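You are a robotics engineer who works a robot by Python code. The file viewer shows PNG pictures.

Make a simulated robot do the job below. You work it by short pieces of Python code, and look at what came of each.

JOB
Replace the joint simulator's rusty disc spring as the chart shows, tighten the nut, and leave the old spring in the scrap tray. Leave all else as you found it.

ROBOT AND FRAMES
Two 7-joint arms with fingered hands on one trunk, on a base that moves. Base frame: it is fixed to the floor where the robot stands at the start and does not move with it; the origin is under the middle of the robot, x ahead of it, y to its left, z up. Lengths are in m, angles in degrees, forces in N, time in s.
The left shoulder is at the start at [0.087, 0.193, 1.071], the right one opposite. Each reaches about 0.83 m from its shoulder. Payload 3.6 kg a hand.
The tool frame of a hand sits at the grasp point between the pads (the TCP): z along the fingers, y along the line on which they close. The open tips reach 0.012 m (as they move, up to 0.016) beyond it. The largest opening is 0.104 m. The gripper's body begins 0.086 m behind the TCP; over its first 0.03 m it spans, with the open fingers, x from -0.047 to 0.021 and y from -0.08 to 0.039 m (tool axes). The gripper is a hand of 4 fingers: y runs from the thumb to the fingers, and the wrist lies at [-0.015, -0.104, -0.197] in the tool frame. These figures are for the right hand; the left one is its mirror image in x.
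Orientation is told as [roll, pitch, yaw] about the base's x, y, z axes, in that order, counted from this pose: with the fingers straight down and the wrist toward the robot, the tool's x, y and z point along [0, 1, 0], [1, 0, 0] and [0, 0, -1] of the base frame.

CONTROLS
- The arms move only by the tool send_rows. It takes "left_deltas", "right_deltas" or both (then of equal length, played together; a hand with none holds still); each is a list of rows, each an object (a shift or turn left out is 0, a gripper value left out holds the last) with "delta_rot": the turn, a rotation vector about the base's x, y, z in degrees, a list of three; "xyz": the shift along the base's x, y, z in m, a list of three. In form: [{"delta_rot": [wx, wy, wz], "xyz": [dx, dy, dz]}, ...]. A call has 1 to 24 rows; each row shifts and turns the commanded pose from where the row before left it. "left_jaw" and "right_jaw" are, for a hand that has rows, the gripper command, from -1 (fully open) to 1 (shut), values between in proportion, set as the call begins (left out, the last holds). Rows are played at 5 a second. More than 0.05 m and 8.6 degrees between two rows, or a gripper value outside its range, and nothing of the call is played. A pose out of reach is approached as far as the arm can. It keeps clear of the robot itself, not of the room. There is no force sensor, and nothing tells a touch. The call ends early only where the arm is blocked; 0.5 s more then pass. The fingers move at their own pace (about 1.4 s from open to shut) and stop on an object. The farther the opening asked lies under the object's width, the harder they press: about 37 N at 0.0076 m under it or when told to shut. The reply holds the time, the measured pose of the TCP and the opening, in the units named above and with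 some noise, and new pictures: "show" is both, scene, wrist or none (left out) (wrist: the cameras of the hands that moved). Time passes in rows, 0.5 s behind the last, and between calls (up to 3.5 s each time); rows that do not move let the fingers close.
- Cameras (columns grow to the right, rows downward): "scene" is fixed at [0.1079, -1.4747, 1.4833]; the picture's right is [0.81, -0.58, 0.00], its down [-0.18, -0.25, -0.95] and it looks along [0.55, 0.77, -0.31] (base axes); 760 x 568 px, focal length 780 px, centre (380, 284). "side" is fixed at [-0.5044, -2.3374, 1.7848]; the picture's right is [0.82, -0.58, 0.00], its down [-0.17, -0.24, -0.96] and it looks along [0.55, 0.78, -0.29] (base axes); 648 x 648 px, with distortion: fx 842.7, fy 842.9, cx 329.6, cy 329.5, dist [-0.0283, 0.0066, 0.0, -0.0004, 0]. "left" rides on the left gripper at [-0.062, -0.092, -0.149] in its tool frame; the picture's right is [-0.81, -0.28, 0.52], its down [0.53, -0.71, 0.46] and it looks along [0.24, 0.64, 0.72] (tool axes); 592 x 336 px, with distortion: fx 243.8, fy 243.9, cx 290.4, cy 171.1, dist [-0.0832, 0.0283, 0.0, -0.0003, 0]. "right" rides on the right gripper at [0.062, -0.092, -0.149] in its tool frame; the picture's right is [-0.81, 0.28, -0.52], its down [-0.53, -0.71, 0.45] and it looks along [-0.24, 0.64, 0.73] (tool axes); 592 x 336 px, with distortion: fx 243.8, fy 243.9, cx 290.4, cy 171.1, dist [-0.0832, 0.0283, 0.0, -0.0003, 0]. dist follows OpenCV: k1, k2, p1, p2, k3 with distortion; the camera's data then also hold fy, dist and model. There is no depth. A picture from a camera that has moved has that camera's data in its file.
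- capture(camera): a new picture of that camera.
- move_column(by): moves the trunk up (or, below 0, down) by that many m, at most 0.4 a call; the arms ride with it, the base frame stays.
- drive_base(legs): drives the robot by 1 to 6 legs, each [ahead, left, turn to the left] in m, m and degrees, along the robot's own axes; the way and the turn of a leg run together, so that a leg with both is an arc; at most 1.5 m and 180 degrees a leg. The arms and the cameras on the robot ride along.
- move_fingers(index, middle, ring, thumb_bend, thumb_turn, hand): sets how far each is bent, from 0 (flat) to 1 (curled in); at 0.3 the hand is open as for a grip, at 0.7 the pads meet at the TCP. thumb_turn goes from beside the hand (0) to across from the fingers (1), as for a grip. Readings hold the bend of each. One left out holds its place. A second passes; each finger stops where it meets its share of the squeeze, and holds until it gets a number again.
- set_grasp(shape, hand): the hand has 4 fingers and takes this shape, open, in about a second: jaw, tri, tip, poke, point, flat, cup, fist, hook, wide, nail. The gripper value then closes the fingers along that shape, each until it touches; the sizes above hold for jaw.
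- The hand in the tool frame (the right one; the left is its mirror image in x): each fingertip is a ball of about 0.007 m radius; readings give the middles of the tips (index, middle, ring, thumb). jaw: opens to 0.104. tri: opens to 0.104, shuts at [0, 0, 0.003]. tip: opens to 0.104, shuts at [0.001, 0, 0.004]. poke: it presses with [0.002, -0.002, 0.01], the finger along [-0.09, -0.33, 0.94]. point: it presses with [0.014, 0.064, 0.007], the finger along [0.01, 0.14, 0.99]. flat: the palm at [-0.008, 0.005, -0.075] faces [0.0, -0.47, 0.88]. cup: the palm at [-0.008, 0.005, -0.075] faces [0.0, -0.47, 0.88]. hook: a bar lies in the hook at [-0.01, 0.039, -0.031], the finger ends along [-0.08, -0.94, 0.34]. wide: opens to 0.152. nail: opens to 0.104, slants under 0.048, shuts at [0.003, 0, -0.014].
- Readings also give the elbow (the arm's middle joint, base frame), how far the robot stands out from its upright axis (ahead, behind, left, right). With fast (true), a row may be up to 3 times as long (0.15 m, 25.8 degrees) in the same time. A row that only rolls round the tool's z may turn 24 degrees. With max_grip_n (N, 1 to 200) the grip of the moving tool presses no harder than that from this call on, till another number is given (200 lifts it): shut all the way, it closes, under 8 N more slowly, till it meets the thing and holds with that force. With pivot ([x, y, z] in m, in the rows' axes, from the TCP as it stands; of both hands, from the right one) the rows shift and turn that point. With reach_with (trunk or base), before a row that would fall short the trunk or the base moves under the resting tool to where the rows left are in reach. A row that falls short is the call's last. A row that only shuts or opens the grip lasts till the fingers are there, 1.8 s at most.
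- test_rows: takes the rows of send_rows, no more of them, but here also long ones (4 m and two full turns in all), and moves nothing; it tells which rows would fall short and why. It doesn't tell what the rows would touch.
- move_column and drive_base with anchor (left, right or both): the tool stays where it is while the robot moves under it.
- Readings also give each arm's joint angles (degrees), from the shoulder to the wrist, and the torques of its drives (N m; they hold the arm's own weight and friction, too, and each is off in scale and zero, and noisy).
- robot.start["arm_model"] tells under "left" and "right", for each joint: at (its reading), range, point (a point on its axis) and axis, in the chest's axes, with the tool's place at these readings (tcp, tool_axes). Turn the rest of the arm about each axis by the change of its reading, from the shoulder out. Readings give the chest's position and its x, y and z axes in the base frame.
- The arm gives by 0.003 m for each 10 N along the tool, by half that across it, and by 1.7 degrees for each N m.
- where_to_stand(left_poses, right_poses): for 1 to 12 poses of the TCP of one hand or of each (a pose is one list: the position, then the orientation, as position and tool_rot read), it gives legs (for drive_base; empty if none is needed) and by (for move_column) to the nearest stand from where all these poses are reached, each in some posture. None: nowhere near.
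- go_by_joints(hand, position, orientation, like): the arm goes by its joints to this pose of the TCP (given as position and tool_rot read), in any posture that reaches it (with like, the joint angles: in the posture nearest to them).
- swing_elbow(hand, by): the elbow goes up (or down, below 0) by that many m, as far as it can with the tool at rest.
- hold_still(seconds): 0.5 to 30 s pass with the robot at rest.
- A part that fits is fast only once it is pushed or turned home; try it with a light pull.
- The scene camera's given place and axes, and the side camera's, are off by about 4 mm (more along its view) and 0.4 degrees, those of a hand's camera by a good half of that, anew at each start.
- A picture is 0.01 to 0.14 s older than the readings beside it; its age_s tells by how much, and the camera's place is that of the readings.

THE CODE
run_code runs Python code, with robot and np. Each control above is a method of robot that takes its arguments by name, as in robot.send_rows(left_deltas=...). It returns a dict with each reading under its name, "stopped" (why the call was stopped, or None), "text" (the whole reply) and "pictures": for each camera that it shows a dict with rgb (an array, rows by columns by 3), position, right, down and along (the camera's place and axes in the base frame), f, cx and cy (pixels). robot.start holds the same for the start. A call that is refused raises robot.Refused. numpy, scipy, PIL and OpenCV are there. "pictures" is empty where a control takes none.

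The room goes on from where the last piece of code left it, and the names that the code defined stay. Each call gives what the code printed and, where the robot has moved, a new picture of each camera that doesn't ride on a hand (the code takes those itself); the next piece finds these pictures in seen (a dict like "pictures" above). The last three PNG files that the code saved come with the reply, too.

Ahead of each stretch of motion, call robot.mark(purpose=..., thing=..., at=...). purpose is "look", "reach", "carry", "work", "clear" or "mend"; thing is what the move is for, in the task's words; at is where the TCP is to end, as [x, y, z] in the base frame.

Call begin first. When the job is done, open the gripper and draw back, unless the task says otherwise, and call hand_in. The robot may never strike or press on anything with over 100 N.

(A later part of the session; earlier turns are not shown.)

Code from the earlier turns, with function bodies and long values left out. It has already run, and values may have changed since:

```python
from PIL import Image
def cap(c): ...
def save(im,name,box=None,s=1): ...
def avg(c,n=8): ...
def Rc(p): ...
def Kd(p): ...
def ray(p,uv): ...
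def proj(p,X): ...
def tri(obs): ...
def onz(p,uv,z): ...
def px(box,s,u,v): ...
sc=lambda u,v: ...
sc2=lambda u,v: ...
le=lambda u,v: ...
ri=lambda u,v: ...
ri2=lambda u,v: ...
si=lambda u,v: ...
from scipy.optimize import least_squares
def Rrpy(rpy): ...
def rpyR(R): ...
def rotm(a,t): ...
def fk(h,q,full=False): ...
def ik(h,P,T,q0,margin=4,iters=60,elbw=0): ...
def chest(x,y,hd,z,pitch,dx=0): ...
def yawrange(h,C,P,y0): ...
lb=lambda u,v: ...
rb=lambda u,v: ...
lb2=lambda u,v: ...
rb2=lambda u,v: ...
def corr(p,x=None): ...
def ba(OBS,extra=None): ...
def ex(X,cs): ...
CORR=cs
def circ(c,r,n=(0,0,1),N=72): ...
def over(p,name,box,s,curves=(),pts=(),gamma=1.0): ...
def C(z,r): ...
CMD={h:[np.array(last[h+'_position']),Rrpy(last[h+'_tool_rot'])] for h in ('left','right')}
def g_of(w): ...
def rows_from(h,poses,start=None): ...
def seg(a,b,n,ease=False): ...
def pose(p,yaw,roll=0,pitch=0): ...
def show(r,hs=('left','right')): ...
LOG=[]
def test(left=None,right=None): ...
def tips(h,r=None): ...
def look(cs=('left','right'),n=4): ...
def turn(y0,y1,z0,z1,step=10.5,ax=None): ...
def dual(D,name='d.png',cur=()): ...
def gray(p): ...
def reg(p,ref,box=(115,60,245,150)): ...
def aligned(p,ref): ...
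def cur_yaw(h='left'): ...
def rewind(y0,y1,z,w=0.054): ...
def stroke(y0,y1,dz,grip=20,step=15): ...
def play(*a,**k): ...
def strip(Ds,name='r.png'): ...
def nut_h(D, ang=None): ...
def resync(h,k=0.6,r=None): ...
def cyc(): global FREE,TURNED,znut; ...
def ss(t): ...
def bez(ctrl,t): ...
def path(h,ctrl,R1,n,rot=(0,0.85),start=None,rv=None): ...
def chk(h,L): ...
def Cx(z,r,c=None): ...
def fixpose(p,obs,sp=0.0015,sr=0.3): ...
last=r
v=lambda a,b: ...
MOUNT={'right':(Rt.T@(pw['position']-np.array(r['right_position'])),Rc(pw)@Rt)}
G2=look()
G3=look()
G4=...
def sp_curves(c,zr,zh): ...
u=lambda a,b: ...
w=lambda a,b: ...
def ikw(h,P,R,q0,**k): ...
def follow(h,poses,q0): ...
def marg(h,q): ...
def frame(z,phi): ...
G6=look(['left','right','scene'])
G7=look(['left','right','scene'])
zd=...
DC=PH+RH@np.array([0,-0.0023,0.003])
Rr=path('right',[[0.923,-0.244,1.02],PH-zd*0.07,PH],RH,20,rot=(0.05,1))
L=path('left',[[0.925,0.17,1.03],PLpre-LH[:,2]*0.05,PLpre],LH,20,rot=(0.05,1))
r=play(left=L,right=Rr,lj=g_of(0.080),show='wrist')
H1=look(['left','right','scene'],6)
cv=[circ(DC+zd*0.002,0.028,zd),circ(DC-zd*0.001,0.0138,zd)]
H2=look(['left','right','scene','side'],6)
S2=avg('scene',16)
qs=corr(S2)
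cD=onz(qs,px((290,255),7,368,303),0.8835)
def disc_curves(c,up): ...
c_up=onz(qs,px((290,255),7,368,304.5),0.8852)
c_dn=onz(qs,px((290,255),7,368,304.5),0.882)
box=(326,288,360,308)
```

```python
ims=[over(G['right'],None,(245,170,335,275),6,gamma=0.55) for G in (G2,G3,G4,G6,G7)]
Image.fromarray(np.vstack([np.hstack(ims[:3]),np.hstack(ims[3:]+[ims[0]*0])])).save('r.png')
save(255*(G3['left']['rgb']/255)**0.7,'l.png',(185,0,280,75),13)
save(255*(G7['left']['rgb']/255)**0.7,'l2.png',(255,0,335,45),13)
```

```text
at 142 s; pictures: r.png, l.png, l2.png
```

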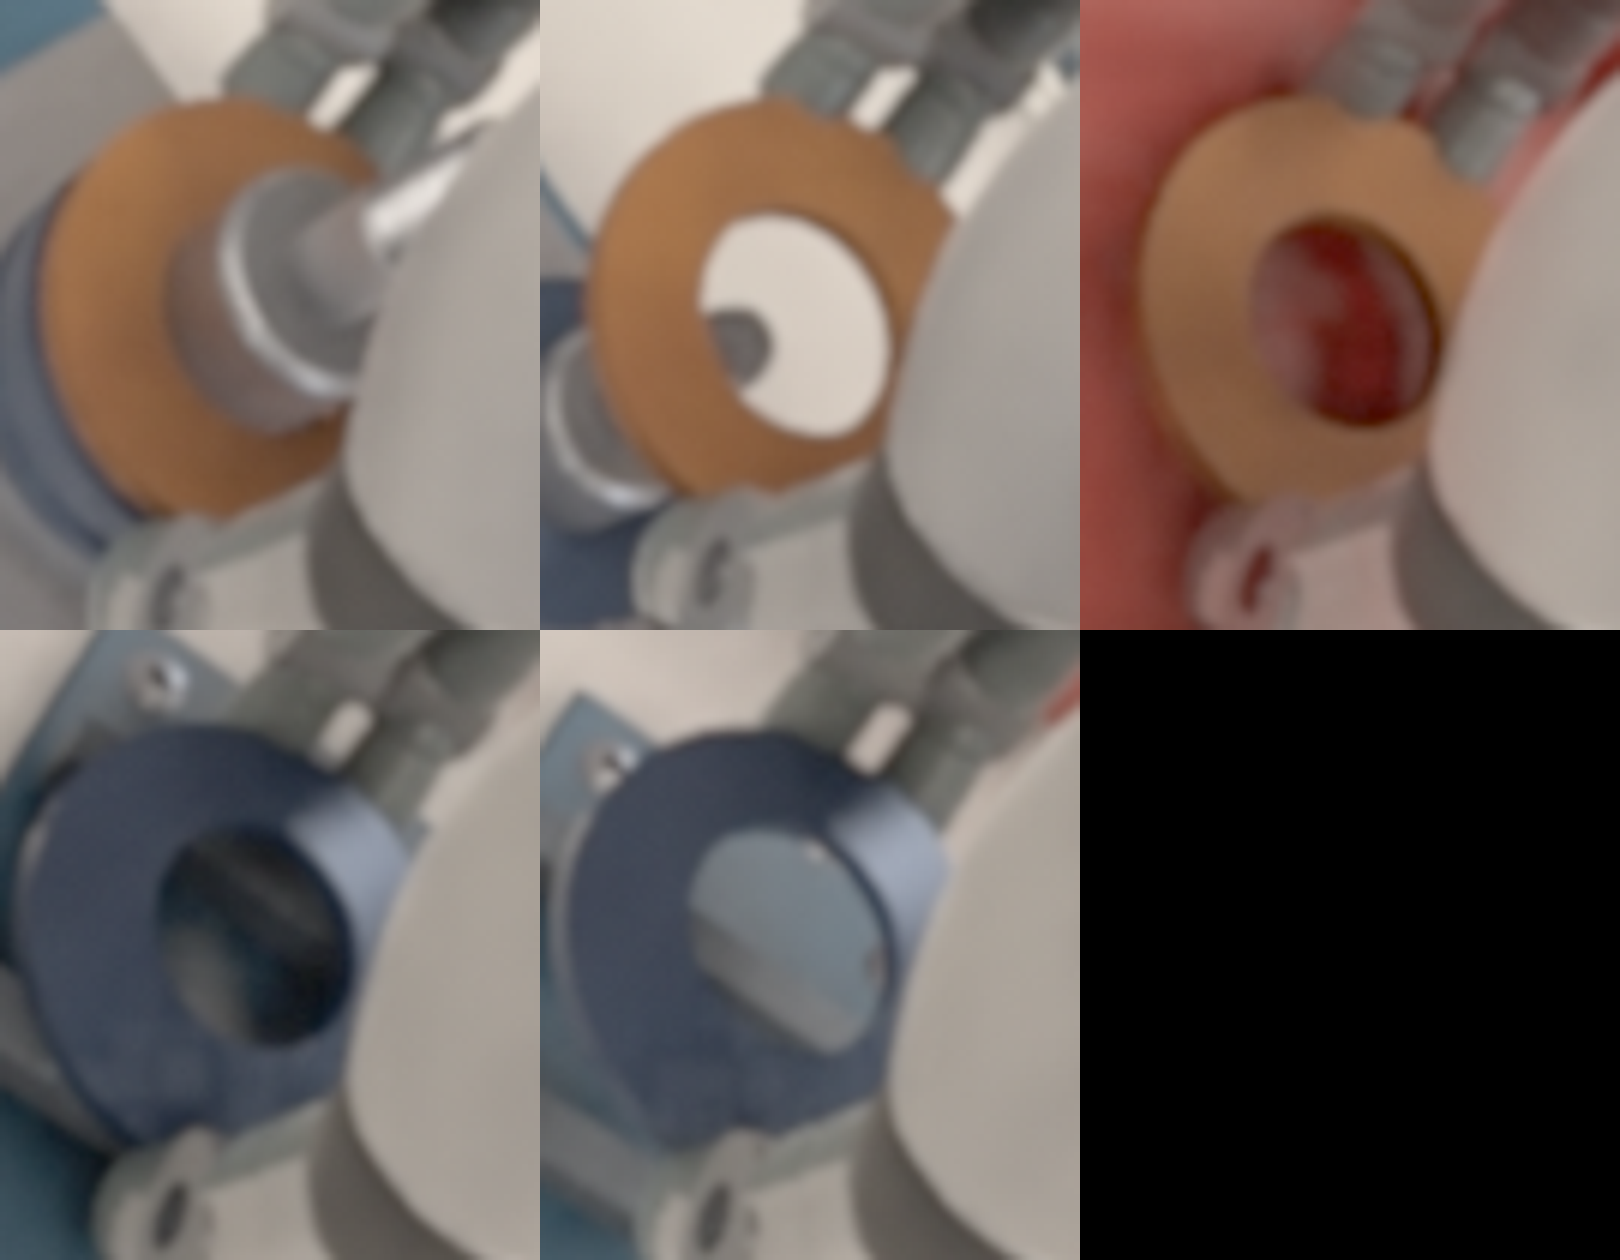

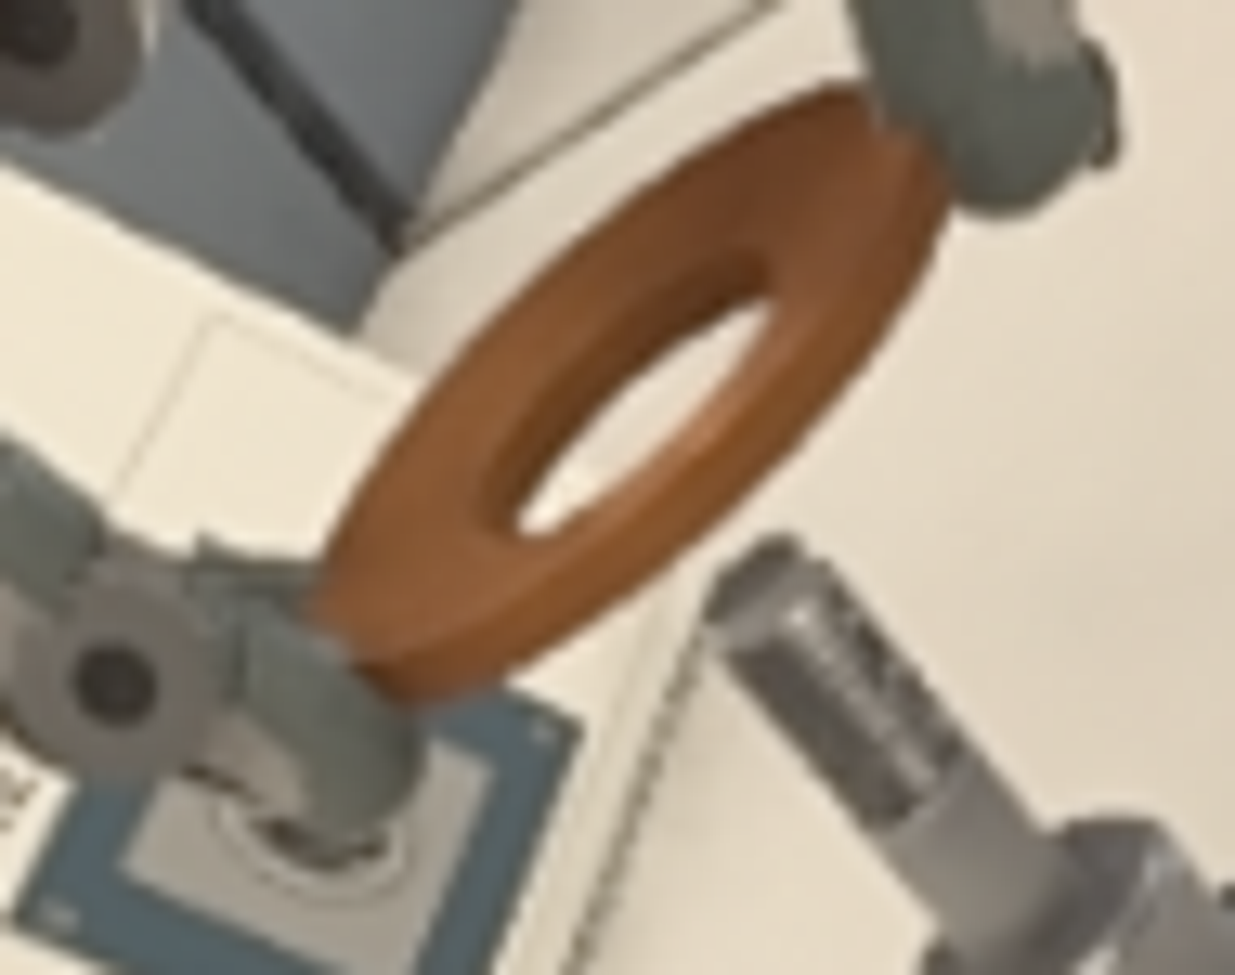

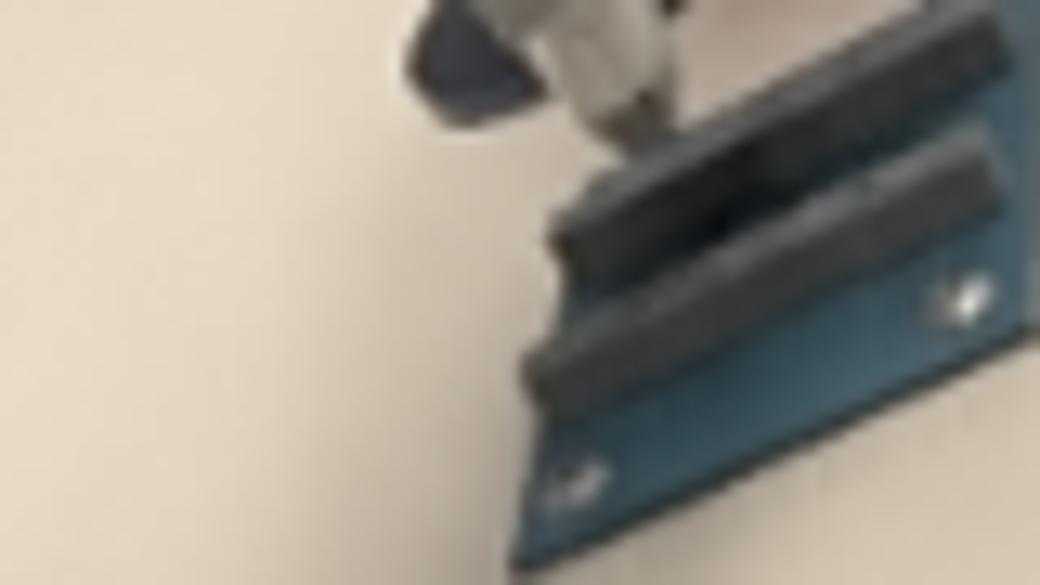

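```python
CH=(np.array(last['chest position']),np.array(last['chest axes']).T)
def facepose(C_,az,roll,back=0.0235,lift=0.0015,pitch=12):
    a=np.array([np.cos(np.radians(az)),np.sin(np.radians(az)),0]); up=np.array([0,0,1.])
    z=a*np.cos(np.radians(pitch))+up*np.sin(np.radians(pitch)); y=-(up*np.cos(np.radians(pitch))-a*np.sin(np.radians(pitch)))
    R=np.c_[np.cross(y,z),y,z]; off=-a*0.020+up*lift-z*(back-0.020)
    Q=rotm(a,np.radians(roll)); return [np.array(C_)+Q@off,Q@R]
C1=np.array([1.02,-0.13,0.98]); C2=np.array([0.9495,0.0,1.075])
qr=np.array(last['right_joint angles'])
for az1,az2 in ((20,20),(20,40),(35,35),(35,55),(20,60)):
  for sg in (1,-1):
    W=facepose(C1,az1,0,back=0.058)
    qs=follow('right',seg(CMD['right'],W,6)+[facepose(C1,az1,0)],qr)
    if qs is None: print(az1,'no'); continue
    ps=[facepose(C1+(C2-C1)*np.array([ss(t),ss(t),ss(min(1,2*t))]),az1+(az2-az1)*t,sg*180*t) for t in np.linspace(0,1,19)]
    q2=follow('right',ps,qs[-1])
    print(az1,az2,sg,'start',qs[-1].round(),None if q2 is None else (q2[9].round(),q2[-1].round(),round(min(marg('right',q) for q in q2)),np.abs(q2[:,5]).min().round(),np.abs(np.diff(q2,axis=0)).max().round()))
    if q2 is not None:
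        el=[CH[0]+CH[1]@fk('right',q,True)[2][3] for q in q2]; print('      elbow',el[0].round(2),el[-1].round(2),'wrist mid',(ps[9][0]+ps[9][1]@[-0.015,-0.104,-0.197]).round(2),'end',(ps[-1][0]+ps[-1][1]@[-0.015,-0.104,-0.197]).round(2))
```

```text
20 20 1 start [ 126.   20. -141.  115.   -9.  -56.  -49.] (array([ 95.,  41., -94., 122., -32., -30.,  13.]), array([ 42.,  13., -57., 115., -77., -34.,  86.]), 6, 30.0, 9.0)
      elbow [ 0.75 -0.39  1.26] [ 0.57 -0.32  0.93] wrist mid [ 0.78 -0.2   1.09] end [ 0.73 -0.1   1.01]
20 20 -1 start [ 126.   20. -141.  115.   -9.  -56.  -49.] None
20 40 1 start [ 126.   20. -141.  115.   -9.  -56.  -49.] (array([ 87.,  44., -82., 116., -34.,  -9.,  12.]), array([ 38.,  14., -40., 113., -16.,   2.,  38.]), 6, 0.0, 10.0)
      elbow [ 0.75 -0.39  1.26] [ 0.56 -0.33  0.92] wrist mid [ 0.81 -0.24  1.09] end [ 0.78 -0.16  1.01]
20 40 -1 start [ 126.   20. -141.  115.   -9.  -56.  -49.] None
35 35 1 start [ 125.   30. -141.  110.  -30.  -35.  -45.] (array([ 84.,  45., -77., 113., -25.,   2.,   3.]), array([ 34.,   9., -37., 114.,  -5.,  -1.,  20.]), 6, 0.0, 8.0)
      elbow [ 0.72 -0.43  1.25] [ 0.54 -0.3   0.91] wrist mid [ 0.83 -0.25  1.09] end [ 0.76 -0.15  1.01]
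35 35 -1 start [ 125.   30. -141.  110.  -30.  -35.  -45.] None
35 55 1 start [ 125.   30. -141.  110.  -30.  -35.  -45.] (array([ 85.,  44., -75., 104., -19.,  20.,  -2.]), array([ 57.,  28., -56., 104.,  23.,  17.,  23.]), 6, 1.0, 12.0)
      elbow [ 0.72 -0.43  1.25] [ 0.62 -0.41  0.99] wrist mid [ 0.86 -0.28  1.09] end [ 0.83 -0.2   1.01]
35 55 -1 start [ 125.   30. -141.  110.  -30.  -35.  -45.] None
20 60 1 start [ 126.   20. -141.  115.   -9.  -56.  -49.] (array([ 83.,  44., -74., 109., -26.,  11.,   4.]), array([ 61.,  29., -58., 100.,  15.,  22.,  35.]), 6, 1.0, 11.0)
      elbow [ 0.75 -0.39  1.26] [ 0.63 -0.41  1.  ] wrist mid [ 0.84 -0.26  1.09] end [ 0.84 -0.21  1.01]
20 60 -1 start [ 126.   20. -141.  115.   -9.  -56.  -49.] None
at 142 s; pictures: none, as the robot has not moved
```

```python
for C1_ in ([1.0,-0.15,0.98],):
 for az1,az2 in ((55,55),(55,80),(70,70),(70,90),(82,82),(82,100)):
  for sg in (1,-1):
    C1=np.array(C1_)
    W=facepose(C1,az1,0,back=0.058)
    qs=follow('right',seg(CMD['right'],W,6)+[facepose(C1,az1,0)],qr)
    if qs is None: print(az1,'no'); continue
    ps=[facepose(C1+(C2-C1)*np.array([ss(t),ss(t),ss(min(1,2*t))]),az1+(az2-az1)*t,sg*180*t) for t in np.linspace(0,1,19)]
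    q2=follow('right',ps,qs[-1])
    print(az1,az2,sg,'start',qs[-1].round(),None if q2 is None else (q2[9].round(),q2[-1].round(),round(min(marg('right',q) for q in q2)),np.abs(q2[:,5]).min().round(),np.abs(np.diff(q2,axis=0)).max().round()))
    if q2 is not None:
        el=[CH[0]+CH[1]@fk('right',q,True)[2][3] for q in q2]; print('      elbow',el[0].round(2),el[-1].round(2),'wrist mid',(ps[9][0]+ps[9][1]@[-0.015,-0.104,-0.197]).round(2),'end',(ps[-1][0]+ps[-1][1]@[-0.015,-0.104,-0.197]).round(2))
    print('      ',robot.test_rows(right_deltas=rows_from('right',seg(CMD['right'],W,2)+ps))['text'].split('\nright fingertips')[0][:300])
```

```text
55 55 1 start [ 84.  51. -82. 100. -71.  18. -44.] (array([ 84.,  43., -72.,  96., -20.,  38.,  -1.]), array([ 57.,  28., -55., 104.,  22.,  17.,  24.]), 40, 17.0, 9.0)
      elbow [ 0.63 -0.51  1.11] [ 0.62 -0.41  0.99] wrist mid [ 0.89 -0.31  1.09] end [ 0.83 -0.2   1.01]
       every row is in reach
55 55 -1 start [ 84.  51. -82. 100. -71.  18. -44.] (array([  42.,   23.,  -31.,  118., -160.,   29.,  -79.]), array([  57.,   28.,  -55.,  104., -160.,  -16., -155.]), 4, 2.0, 33.0)
      elbow [ 0.63 -0.51  1.11] [ 0.62 -0.4   0.98] wrist mid [ 0.79 -0.23  1.06] end [ 0.83 -0.2   1.01]
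       every row is in reach
55 80 1 start [ 84.  51. -82. 100. -71.  18. -44.] (array([ 89.,  37., -73.,  81., -18.,  59.,  -3.]), array([ 83.,  28., -79.,  79.,  18.,  50.,  52.]), 44, 18.0, 11.0)
      elbow [ 0.63 -0.51  1.11] [ 0.7  -0.41  1.07] wrist mid [ 0.94 -0.32  1.09] end [ 0.92 -0.24  1.01]
       every row is in reach
55 80 -1 start [ 84.  51. -82. 100. -71.  18. -44.] (array([  65.,   42.,  -57.,  110., -159.,    9.,  -55.]), array([  84.,   28.,  -81.,   79., -160.,  -50., -130.]), 4, 1.0, 22.0)
      elbow [ 0.63 -0.51  1.11] [ 0.7  -0.41  1.08] wrist mid [ 0.83 -0.27  1.06] end [ 0.92 -0.24  1.01]
       every row is in reach
70 70 1 start [ 78.  44. -67.  84. -54.  44. -72.] (array([ 89.,  35., -72.,  77., -19.,  63.,  -2.]), array([ 74.,  31., -71.,  91.,  20.,  36.,  41.]), 50, 36.0, 8.0)
      elbow [ 0.64 -0.48  1.08] [ 0.67 -0.42  1.04] wrist mid [ 0.95 -0.32  1.09] end [ 0.88 -0.23  1.01]
       every row is in reach
70 70 -1 start [ 78.  44. -67.  84. -54.  44. -72.] (array([  66.,   42.,  -58.,  108., -134.,    7.,  -79.]), array([  74.,   31.,  -71.,   91., -160.,  -36., -139.]), 4, 1.0, 19.0)
      elbow [ 0.64 -0.48  1.08] [ 0.67 -0.42  1.04] wrist mid [ 0.84 -0.28  1.06] end [ 0.88 -0.23  1.01]
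       every row is in reach
70 90 1 start [ 78.  44. -67.  84. -54.  44. -72.] (array([ 93.,  27., -74.,  61., -19.,  81.,  -4.]), array([ 87.,  22., -81.,  65.,  13.,  64.,  62.]), 33, 44.0, 8.0)
      elbow [ 0.64 -0.48  1.08] [ 0.72 -0.38  1.08] wrist mid [ 0.99 -0.32  1.09] end [ 0.96 -0.24  1.01]
       every row is in reach
70 90 -1 start [ 78.  44. -67.  84. -54.  44. -72.] None
       right hand would fall short: row 15, 16, 17, 18, 19, 20, 21 (row 15: joint 7 at its end (1 is at the shoulder); short by 0.011 m and 9.0 degrees; another posture of the arm reaches the last pose; with reach_with the robot looks for a place from which the rows are in reach)
82 82 1 start [ 81.  37. -65.  68. -50.  63. -84.] (array([ 93.,  25., -72.,  57., -20.,  85.,  -4.]), array([ 82.,  27., -77.,  76.,  14.,  52.,  56.]), 29, 52.0, 10.0)
      elbow [ 0.67 -0.45  1.08] [ 0.7  -0.4   1.07] wrist mid [ 1.   -0.32  1.09] end [ 0.93 -0.24  1.01]
       every row is in reach
82 82 -1 start [ 81.  37. -65.  68. -50.  63. -84.] None
       right hand would fall short: row 15, 16, 17, 18, 19, 20, 21 (row 15: joint 7 at its end (1 is at the shoulder); short by 0.009 m and 8.0 degrees; another posture of the arm reaches the last pose; with reach_with the robot looks for a place from which the rows are in reach)
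82 100 1 start [ 81.  37. -65.  68. -50.  63. -84.] (array([ 97.,  14., -73.,  34., -22., 104.,  -7.]), array([ 88.,  11., -76.,  45.,   3.,  82.,  72.]), 9, 63.0, 9.0)
      elbow [ 0.67 -0.45  1.08] [ 0.74 -0.33  1.08] wrist mid [ 1.04 -0.31  1.09] end [ 1.01 -0.23  1.01]
       every row is in reach
82 100 -1 start [ 81.  37. -65.  68. -50.  63. -84.] None
       right hand would fall short: row 14, 15, 16, 17, 18, 19, 20, 21 (row 14: joint 7 at its end (1 is at the shoulder); short by 0.004 m and 4.0 degrees; another posture of the arm reaches the last pose; with reach_with the robot looks for a place from which the rows are in reach)
at 142 s; pictures: scene, side
```

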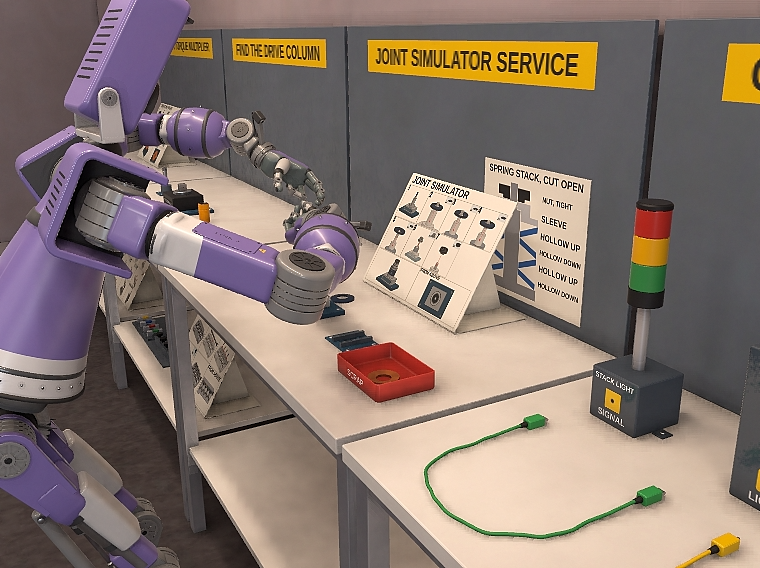

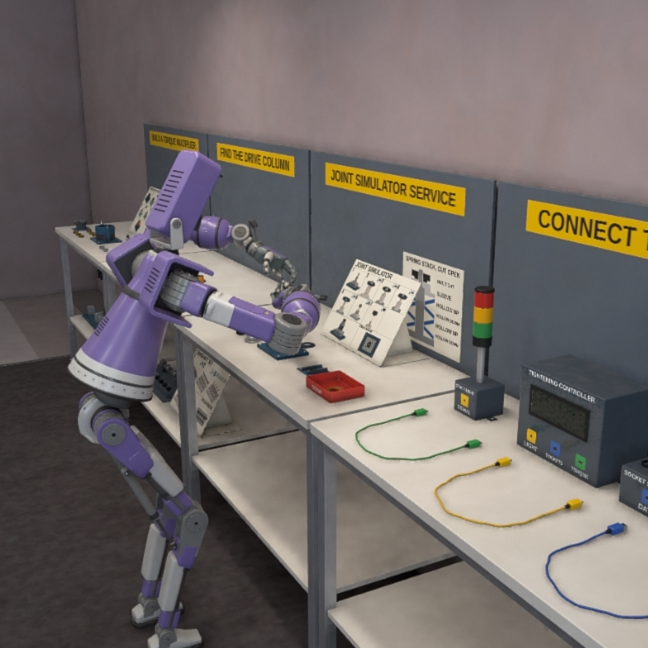

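```python
C1=np.array([1.015,-0.125,0.98]); C2=np.array([0.9495,0.0,1.085]); AZ1=65; AZ2=70
PK=np.array([1.0528,0.0022,0.891]); YK=-62
robot.mark(purpose='mend',thing='new disc spring',at=PK.tolist())
W=facepose(C1,AZ1,0,back=0.058)
Rr=path('right',[[0.93,-0.12,1.10],W[0]+[-0.01,-0.01,0.05],W[0]],W[1],14,rot=(0,0.9))
L=path('left',[[1.04,0.01,1.15],[PK[0],PK[1],1.06],PK+[0,0,0.028]],Rrpy([0,0,YK]),19,rot=(0,0.7))
chk('left',L); chk('right',Rr)
for a,b in list(zip(L,Rr+[Rr[-1]]*5))[::3]: print(a[0].round(3),a[1][:,2].round(2),'|',b[0].round(3),b[1][:,2].round(2))
t=test(left=L+[pose(PK,YK)],right=Rr+[Rr[-1]]*6)
if 'every row' in t:
    r=play(left=L,right=Rr,lj=g_of(0.076),rj=g_of(0.034)); J1=look(['left','right','scene'],6)
    cv=disc_curves(PK,0)
    over(J1['left'],'l.png',(240,140,440,330),6,cv,tips('left'),gamma=0.6)
    over(J1['scene'],'a.png',(280,230,420,350),8,cv,list(tips('left'))+list(tips('right')),gamma=0.7)
    over(J1['right'],'r.png',(0,0,592,336),2,cv,list(tips('left'))+list(tips('right')),gamma=0.7)
```

```text
max step 0.0206 7.51 19
max step 0.0222 2.35 14
[0.954 0.002 1.148] [-0.36 -0.8  -0.48] | [ 0.93  -0.046  1.123] [0.34 0.85 0.41]
[0.987 0.004 1.142] [-0.39 -0.63 -0.67] | [ 0.935 -0.085  1.105] [0.36 0.86 0.36]
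[1.025 0.005 1.108] [-0.33 -0.4  -0.85] | [ 0.952 -0.134  1.067] [0.37 0.88 0.3 ]
[1.045 0.004 1.05 ] [-0.19 -0.18 -0.97] | [ 0.975 -0.169  1.02 ] [0.4  0.88 0.25]
[1.051 0.003 0.992] [-0.02 -0.01 -1.  ] | [ 0.989 -0.178  0.98 ] [0.41 0.89 0.21]
[1.053 0.002 0.944] [-0.  0. -1.] | [ 0.991 -0.177  0.974] [0.41 0.89 0.21]
[1.053 0.002 0.919] [-0.  0. -1.] | [ 0.991 -0.177  0.974] [0.41 0.89 0.21]
every row is in reach
left fingertips at the last pose, as now bent (base frame): [[1.067, -0.044, 0.887], [1.083, -0.035, 0.887], [1.071, 0.02, 0.946], [1.03, 0.044, 0.888]]
right fingertips at the last pose, as now bent (base frame): [[0.999, -0.176, 0.97], [0.983, -0.169, 0.969], [0.942, -0.217, 0.969], [0.989, -0.176, 0.985]]
t 146.0 stopped None
left [1.0545, 0.0025, 0.9192] [0.2, 0.0, -61.4] w 0.0772 | err mm [1.7 0.3 0.2] deg [ 0.1 -0.2  0.6]
   tips [[-0.0088, 0.0453, 0.0034], [0.0086, 0.0452, 0.0033], [0.0251, -0.0064, -0.0561], [-0.0001, -0.0453, 0.0032]] bend [0.41, 0.41, 0.95, 0.4, 0.99]
   q [116.9, 39.9, -112.3, 77.3, 115.0, -36.0, -29.5] tau [14.34, -0.43, 7.25, -0.06, 0.32, 0.73, 0.02] elb [0.7993, 0.269, 1.2081]
right [0.9908, -0.1747, 0.9752] [-179.4, 77.6, 65.4] w 0.0332 | err mm [-0.   2.1  1.6] deg [ 0.4 -0.1 -0.2]
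   tips [[0.009, 0.0243, 0.0038], [-0.0094, 0.0243, 0.0044], [-0.0247, -0.0071, -0.0551], [-0.0003, -0.0253, 0.0028]] bend [0.57, 0.57, 0.95, 0.57, 1.0]
   q [77.5, 47.5, -68.6, 90.7, -58.1, 35.9, -65.0] tau [14.43, 4.16, 6.6, 2.74, 0.56, -0.33, -0.14] elb [0.6319, -0.4919, 1.0797]
at 146 s; pictures: scene, side, l.png, a.png, r.png
```

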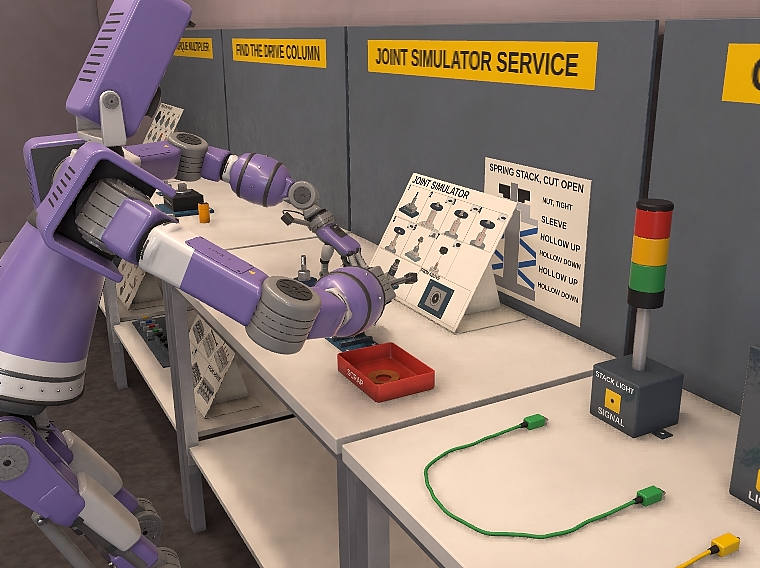

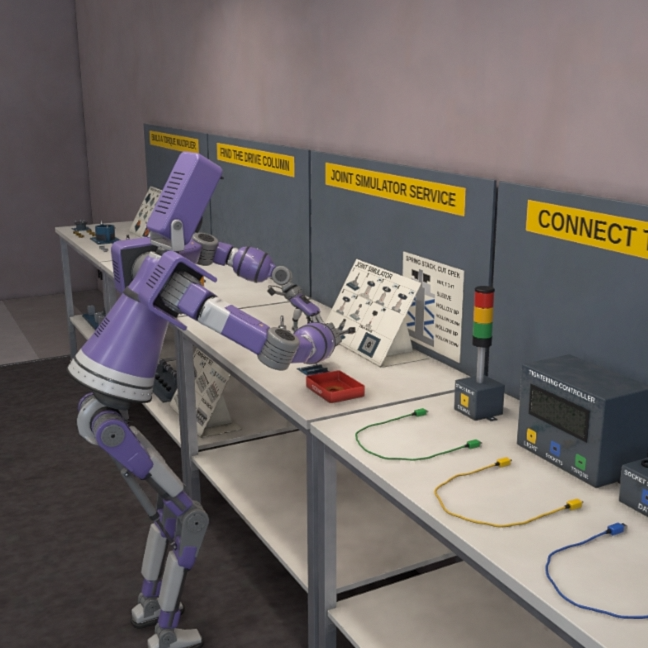

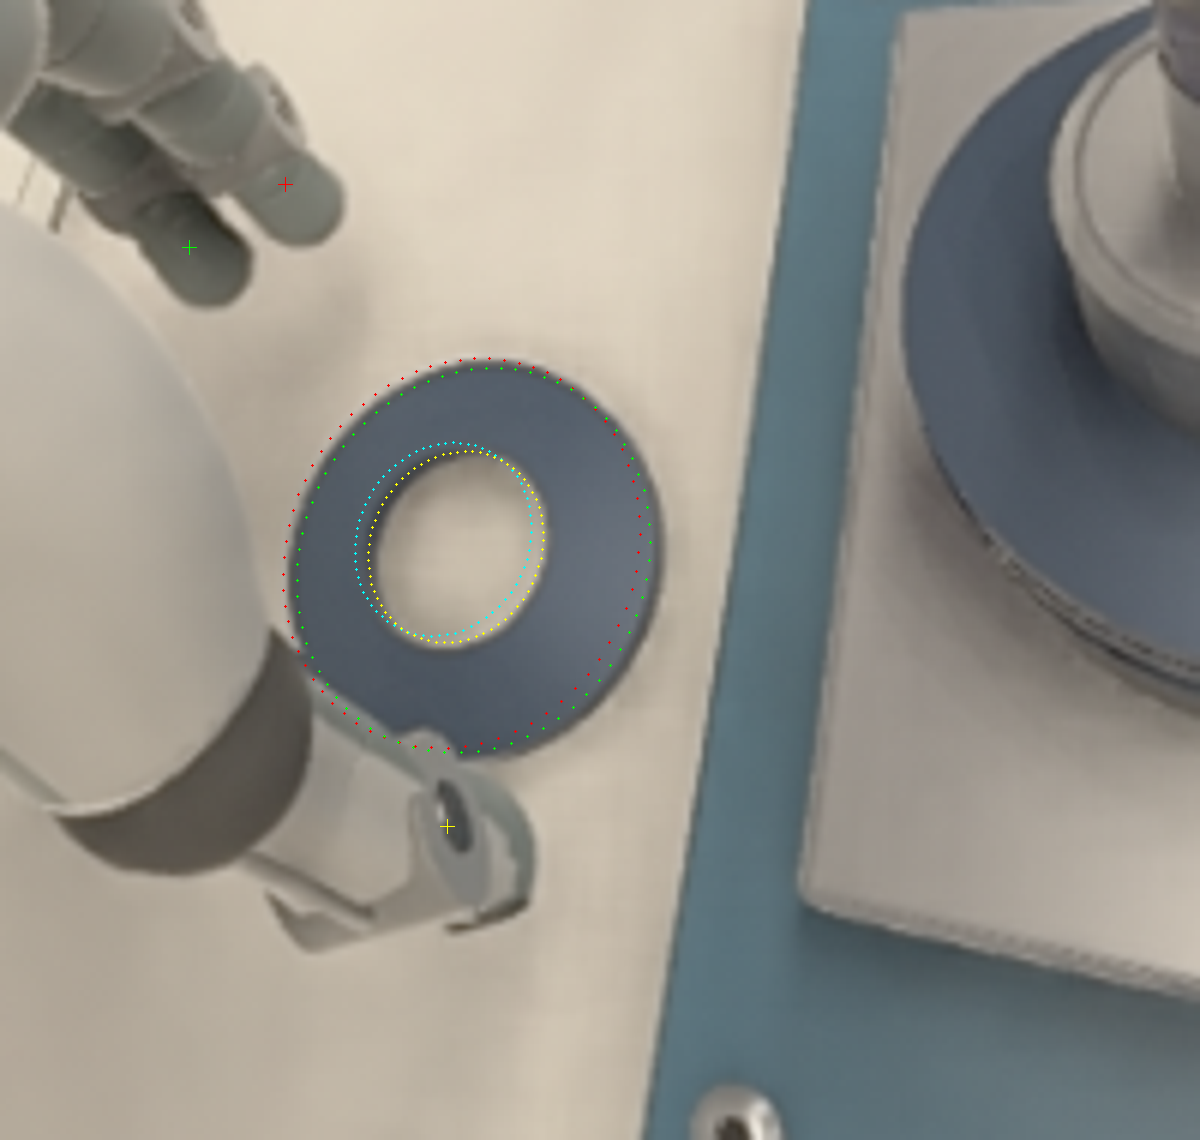

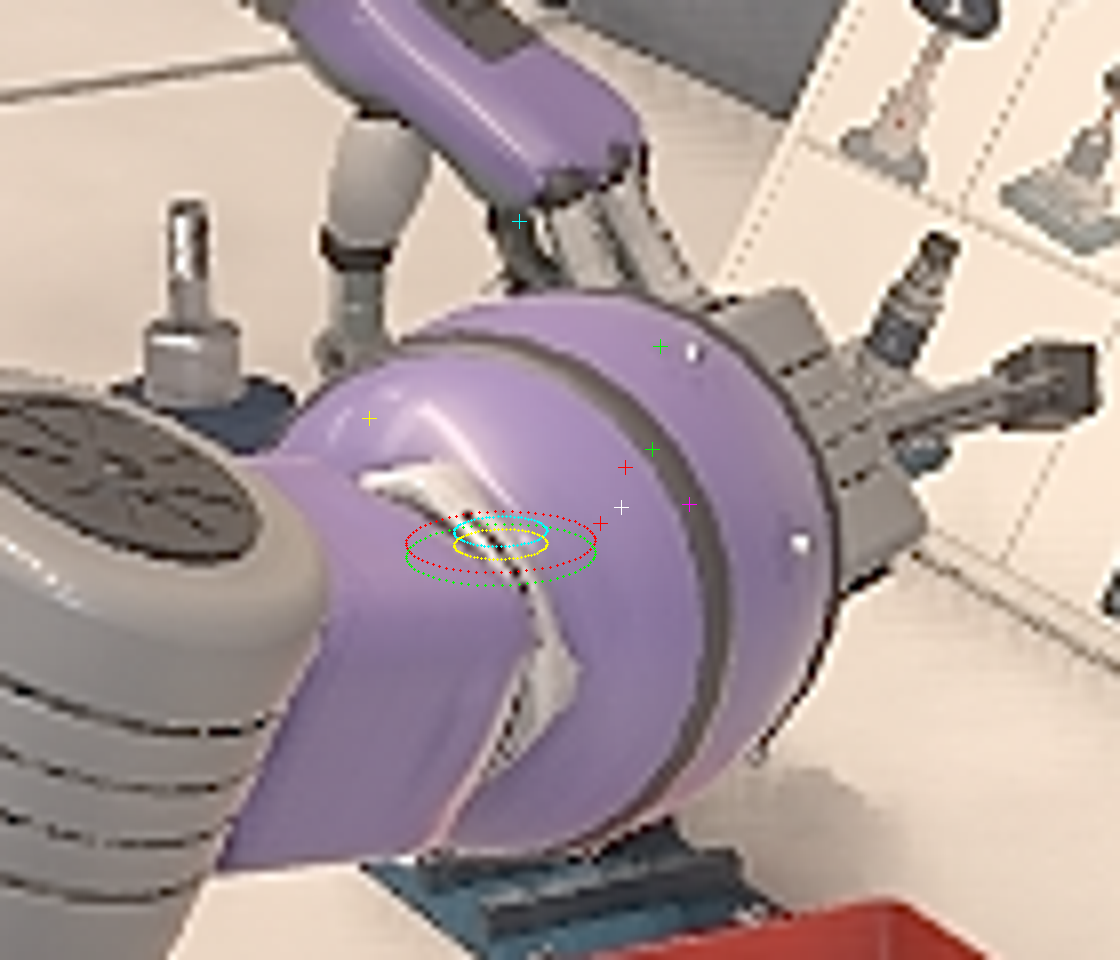

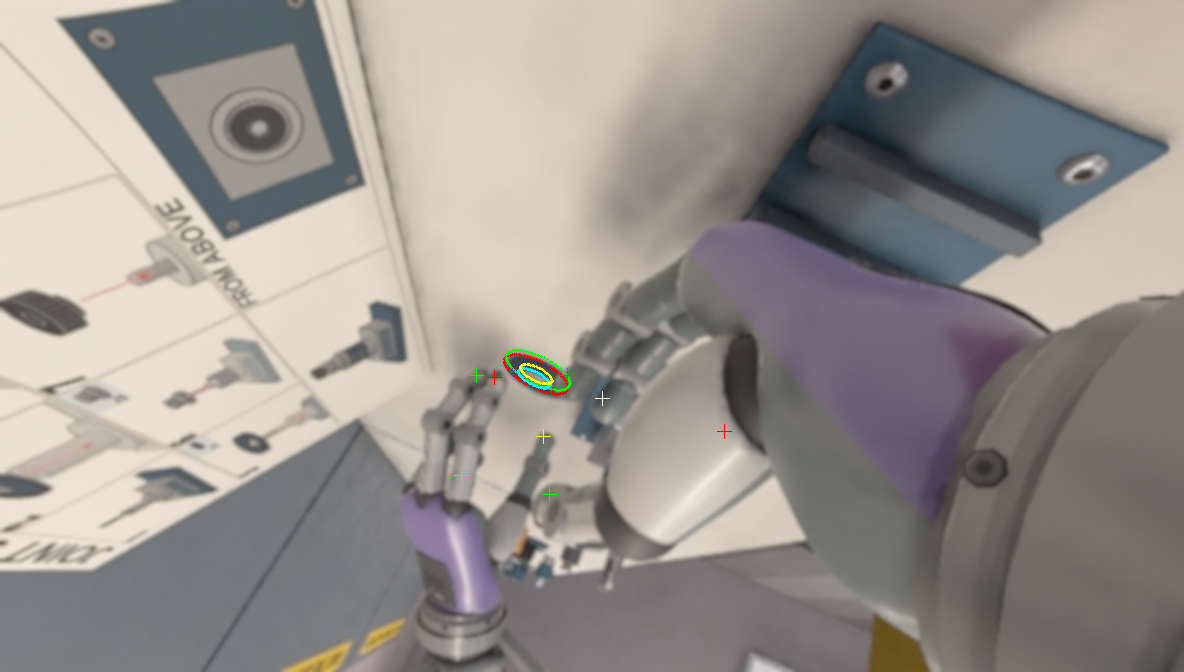

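```python
def toolcam(h,p):
    q=dict(p); q['position']=np.array([-0.0618 if h=='left' else 0.0618,-0.092,-0.1492]); R=MOUNT[h][1]; U,S_,Vt=np.linalg.svd(R); R=U@Vt
    q['right'],q['down'],q['along']=R; q['name']='t'+h; return q
CORR['tleft']=np.zeros(6); CORR['tright']=np.zeros(6)
def calib(h,obs):
    p=toolcam(h,J1[h])
    f=lambda x: np.r_[np.concatenate([(proj(corr(p,x),np.array(X_))[0]-uv)/0.6 for X_,uv in obs]),(x[:3]-CORR[h][:3])/0.0015,(x[3:]-CORR[h][3:])/np.radians(0.25)]
    s=least_squares(f,np.zeros(6),x_scale=0.001); CORR['t'+h]=s.x; print(h,(s.x[:3]*1000).round(1),np.degrees(s.x[3:]).round(2),(s.fun[:-6]*0.6).round(1))
a=lambda x,y:px((240,140),6,x,y)
calib('left',[([-0.0089,0.0453,0.0038],a(300,201)),([0.0088,0.0452,0.0038],a(209,263)),([-0.0089,0.0465,0.004],a(297,194)),([0.009,0.0463,0.004],a(201,257)),
              ([-0.0089,0.0377,0.004],px((255,170),8,303,80)),([0.0089,0.0378,0.004],px((255,170),8,173,162))])
calib('right',[([0.0088,0.0475,0.004],px((200,130),6,565,255)),([-0.0087,0.0477,0.004],px((200,130),6,668,318)),([0.009,0.0461,0.004],px((190,120),5,518,267)),([-0.0087,0.046,0.004],px((190,120),5,600,319))])
tl=toolcam('left',J1['left'])
zrel=0.9192-0.8872
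hc=onz(corr(tl),a(455,545),zrel); print('hole centre in tool',hc)
cv=[circ([hc[0],hc[1],zrel+0.0032],0.028),circ([hc[0],hc[1],zrel+0.0072],0.0275),circ([hc[0],hc[1],zrel],0.0138)]
over(tl,'l.png',(270,180,370,280),10,cv,gamma=0.6)
print('world',np.array(last['left_position'])+Rrpy(last['left_tool_rot'])@hc)
```

```text
left [-1.3 -0.9  0.9] [ 0.   -0.07 -0.13] [ 0.3 -0.3 -0.7  0.1  0.5 -0.   0.3  0.4 -0.  -0.3 -0.5  0.2]
right [-1.5 -1.7 -1.3] [-0.17  0.12 -0.14] [ 0.4 -0.1 -1.  -0.4  0.4  0.  -0.1  0.2]
hole centre in tool [-0.00217126  0.00022743  0.032     ]
world [1.05280062 0.00131444 0.88719262]
at 146 s; pictures: l.png
```

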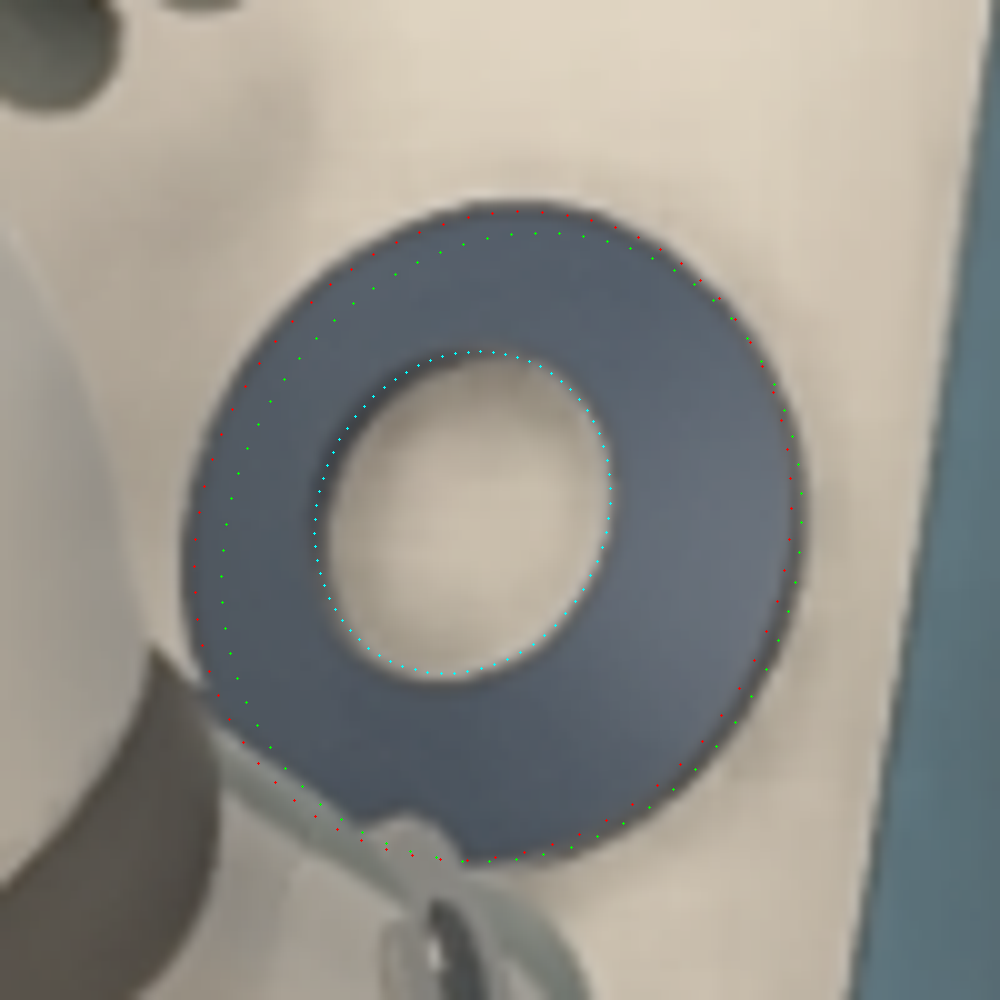

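```python
CMD['left'][0]=np.array([1.0545,0.0025,0.9191])
PK=np.array([1.0528,0.0014,0.8905])
r=play(left=[pose(PK+d,YK) for d in ([0.0008,0.0005,0.02],[0,0,0.011],[0,0,0.005],[0,0,0.002],[0,0,0])])
J2=look(['left','right'],6)
tl=toolcam('left',J2['left']); zrel=0.0105
over(tl,'l.png',(250,150,370,290),8,[circ([0,0,zrel-0.0035],0.0285),circ([0,0,zrel-0.007],0.014)],[t for t in last['left_fingertips']],gamma=0.6)
save(255*(J2['right']['rgb']/255)**0.7,'r.png',(215,150,315,235),11)
print([x['left_joint torques'] for x in LOG[-2:]])
```

```text
t 147.5 stopped None
left [1.052, 0.0006, 0.8929] [0.3, -0.2, -61.6] w 0.0772 | err mm [-0.8 -0.8  2.4] deg [-0.  -0.4  0.4]
   tips [[-0.0088, 0.0453, 0.0034], [0.0086, 0.0452, 0.0033], [0.0251, -0.0064, -0.0561], [-0.0001, -0.0453, 0.0032]] bend [0.41, 0.41, 0.95, 0.4, 0.99]
   q [113.2, 39.1, -111.6, 75.8, 114.1, -33.7, -30.7] tau [13.61, 0.48, 6.46, 0.22, 0.22, 0.4, -0.03] elb [0.7997, 0.2654, 1.1925]
[[14.34, -0.43, 7.25, -0.06, 0.32, 0.73, 0.02], [13.61, 0.48, 6.46, 0.22, 0.22, 0.4, -0.03]]
at 147 s; pictures: scene, side, l.png, r.png
```

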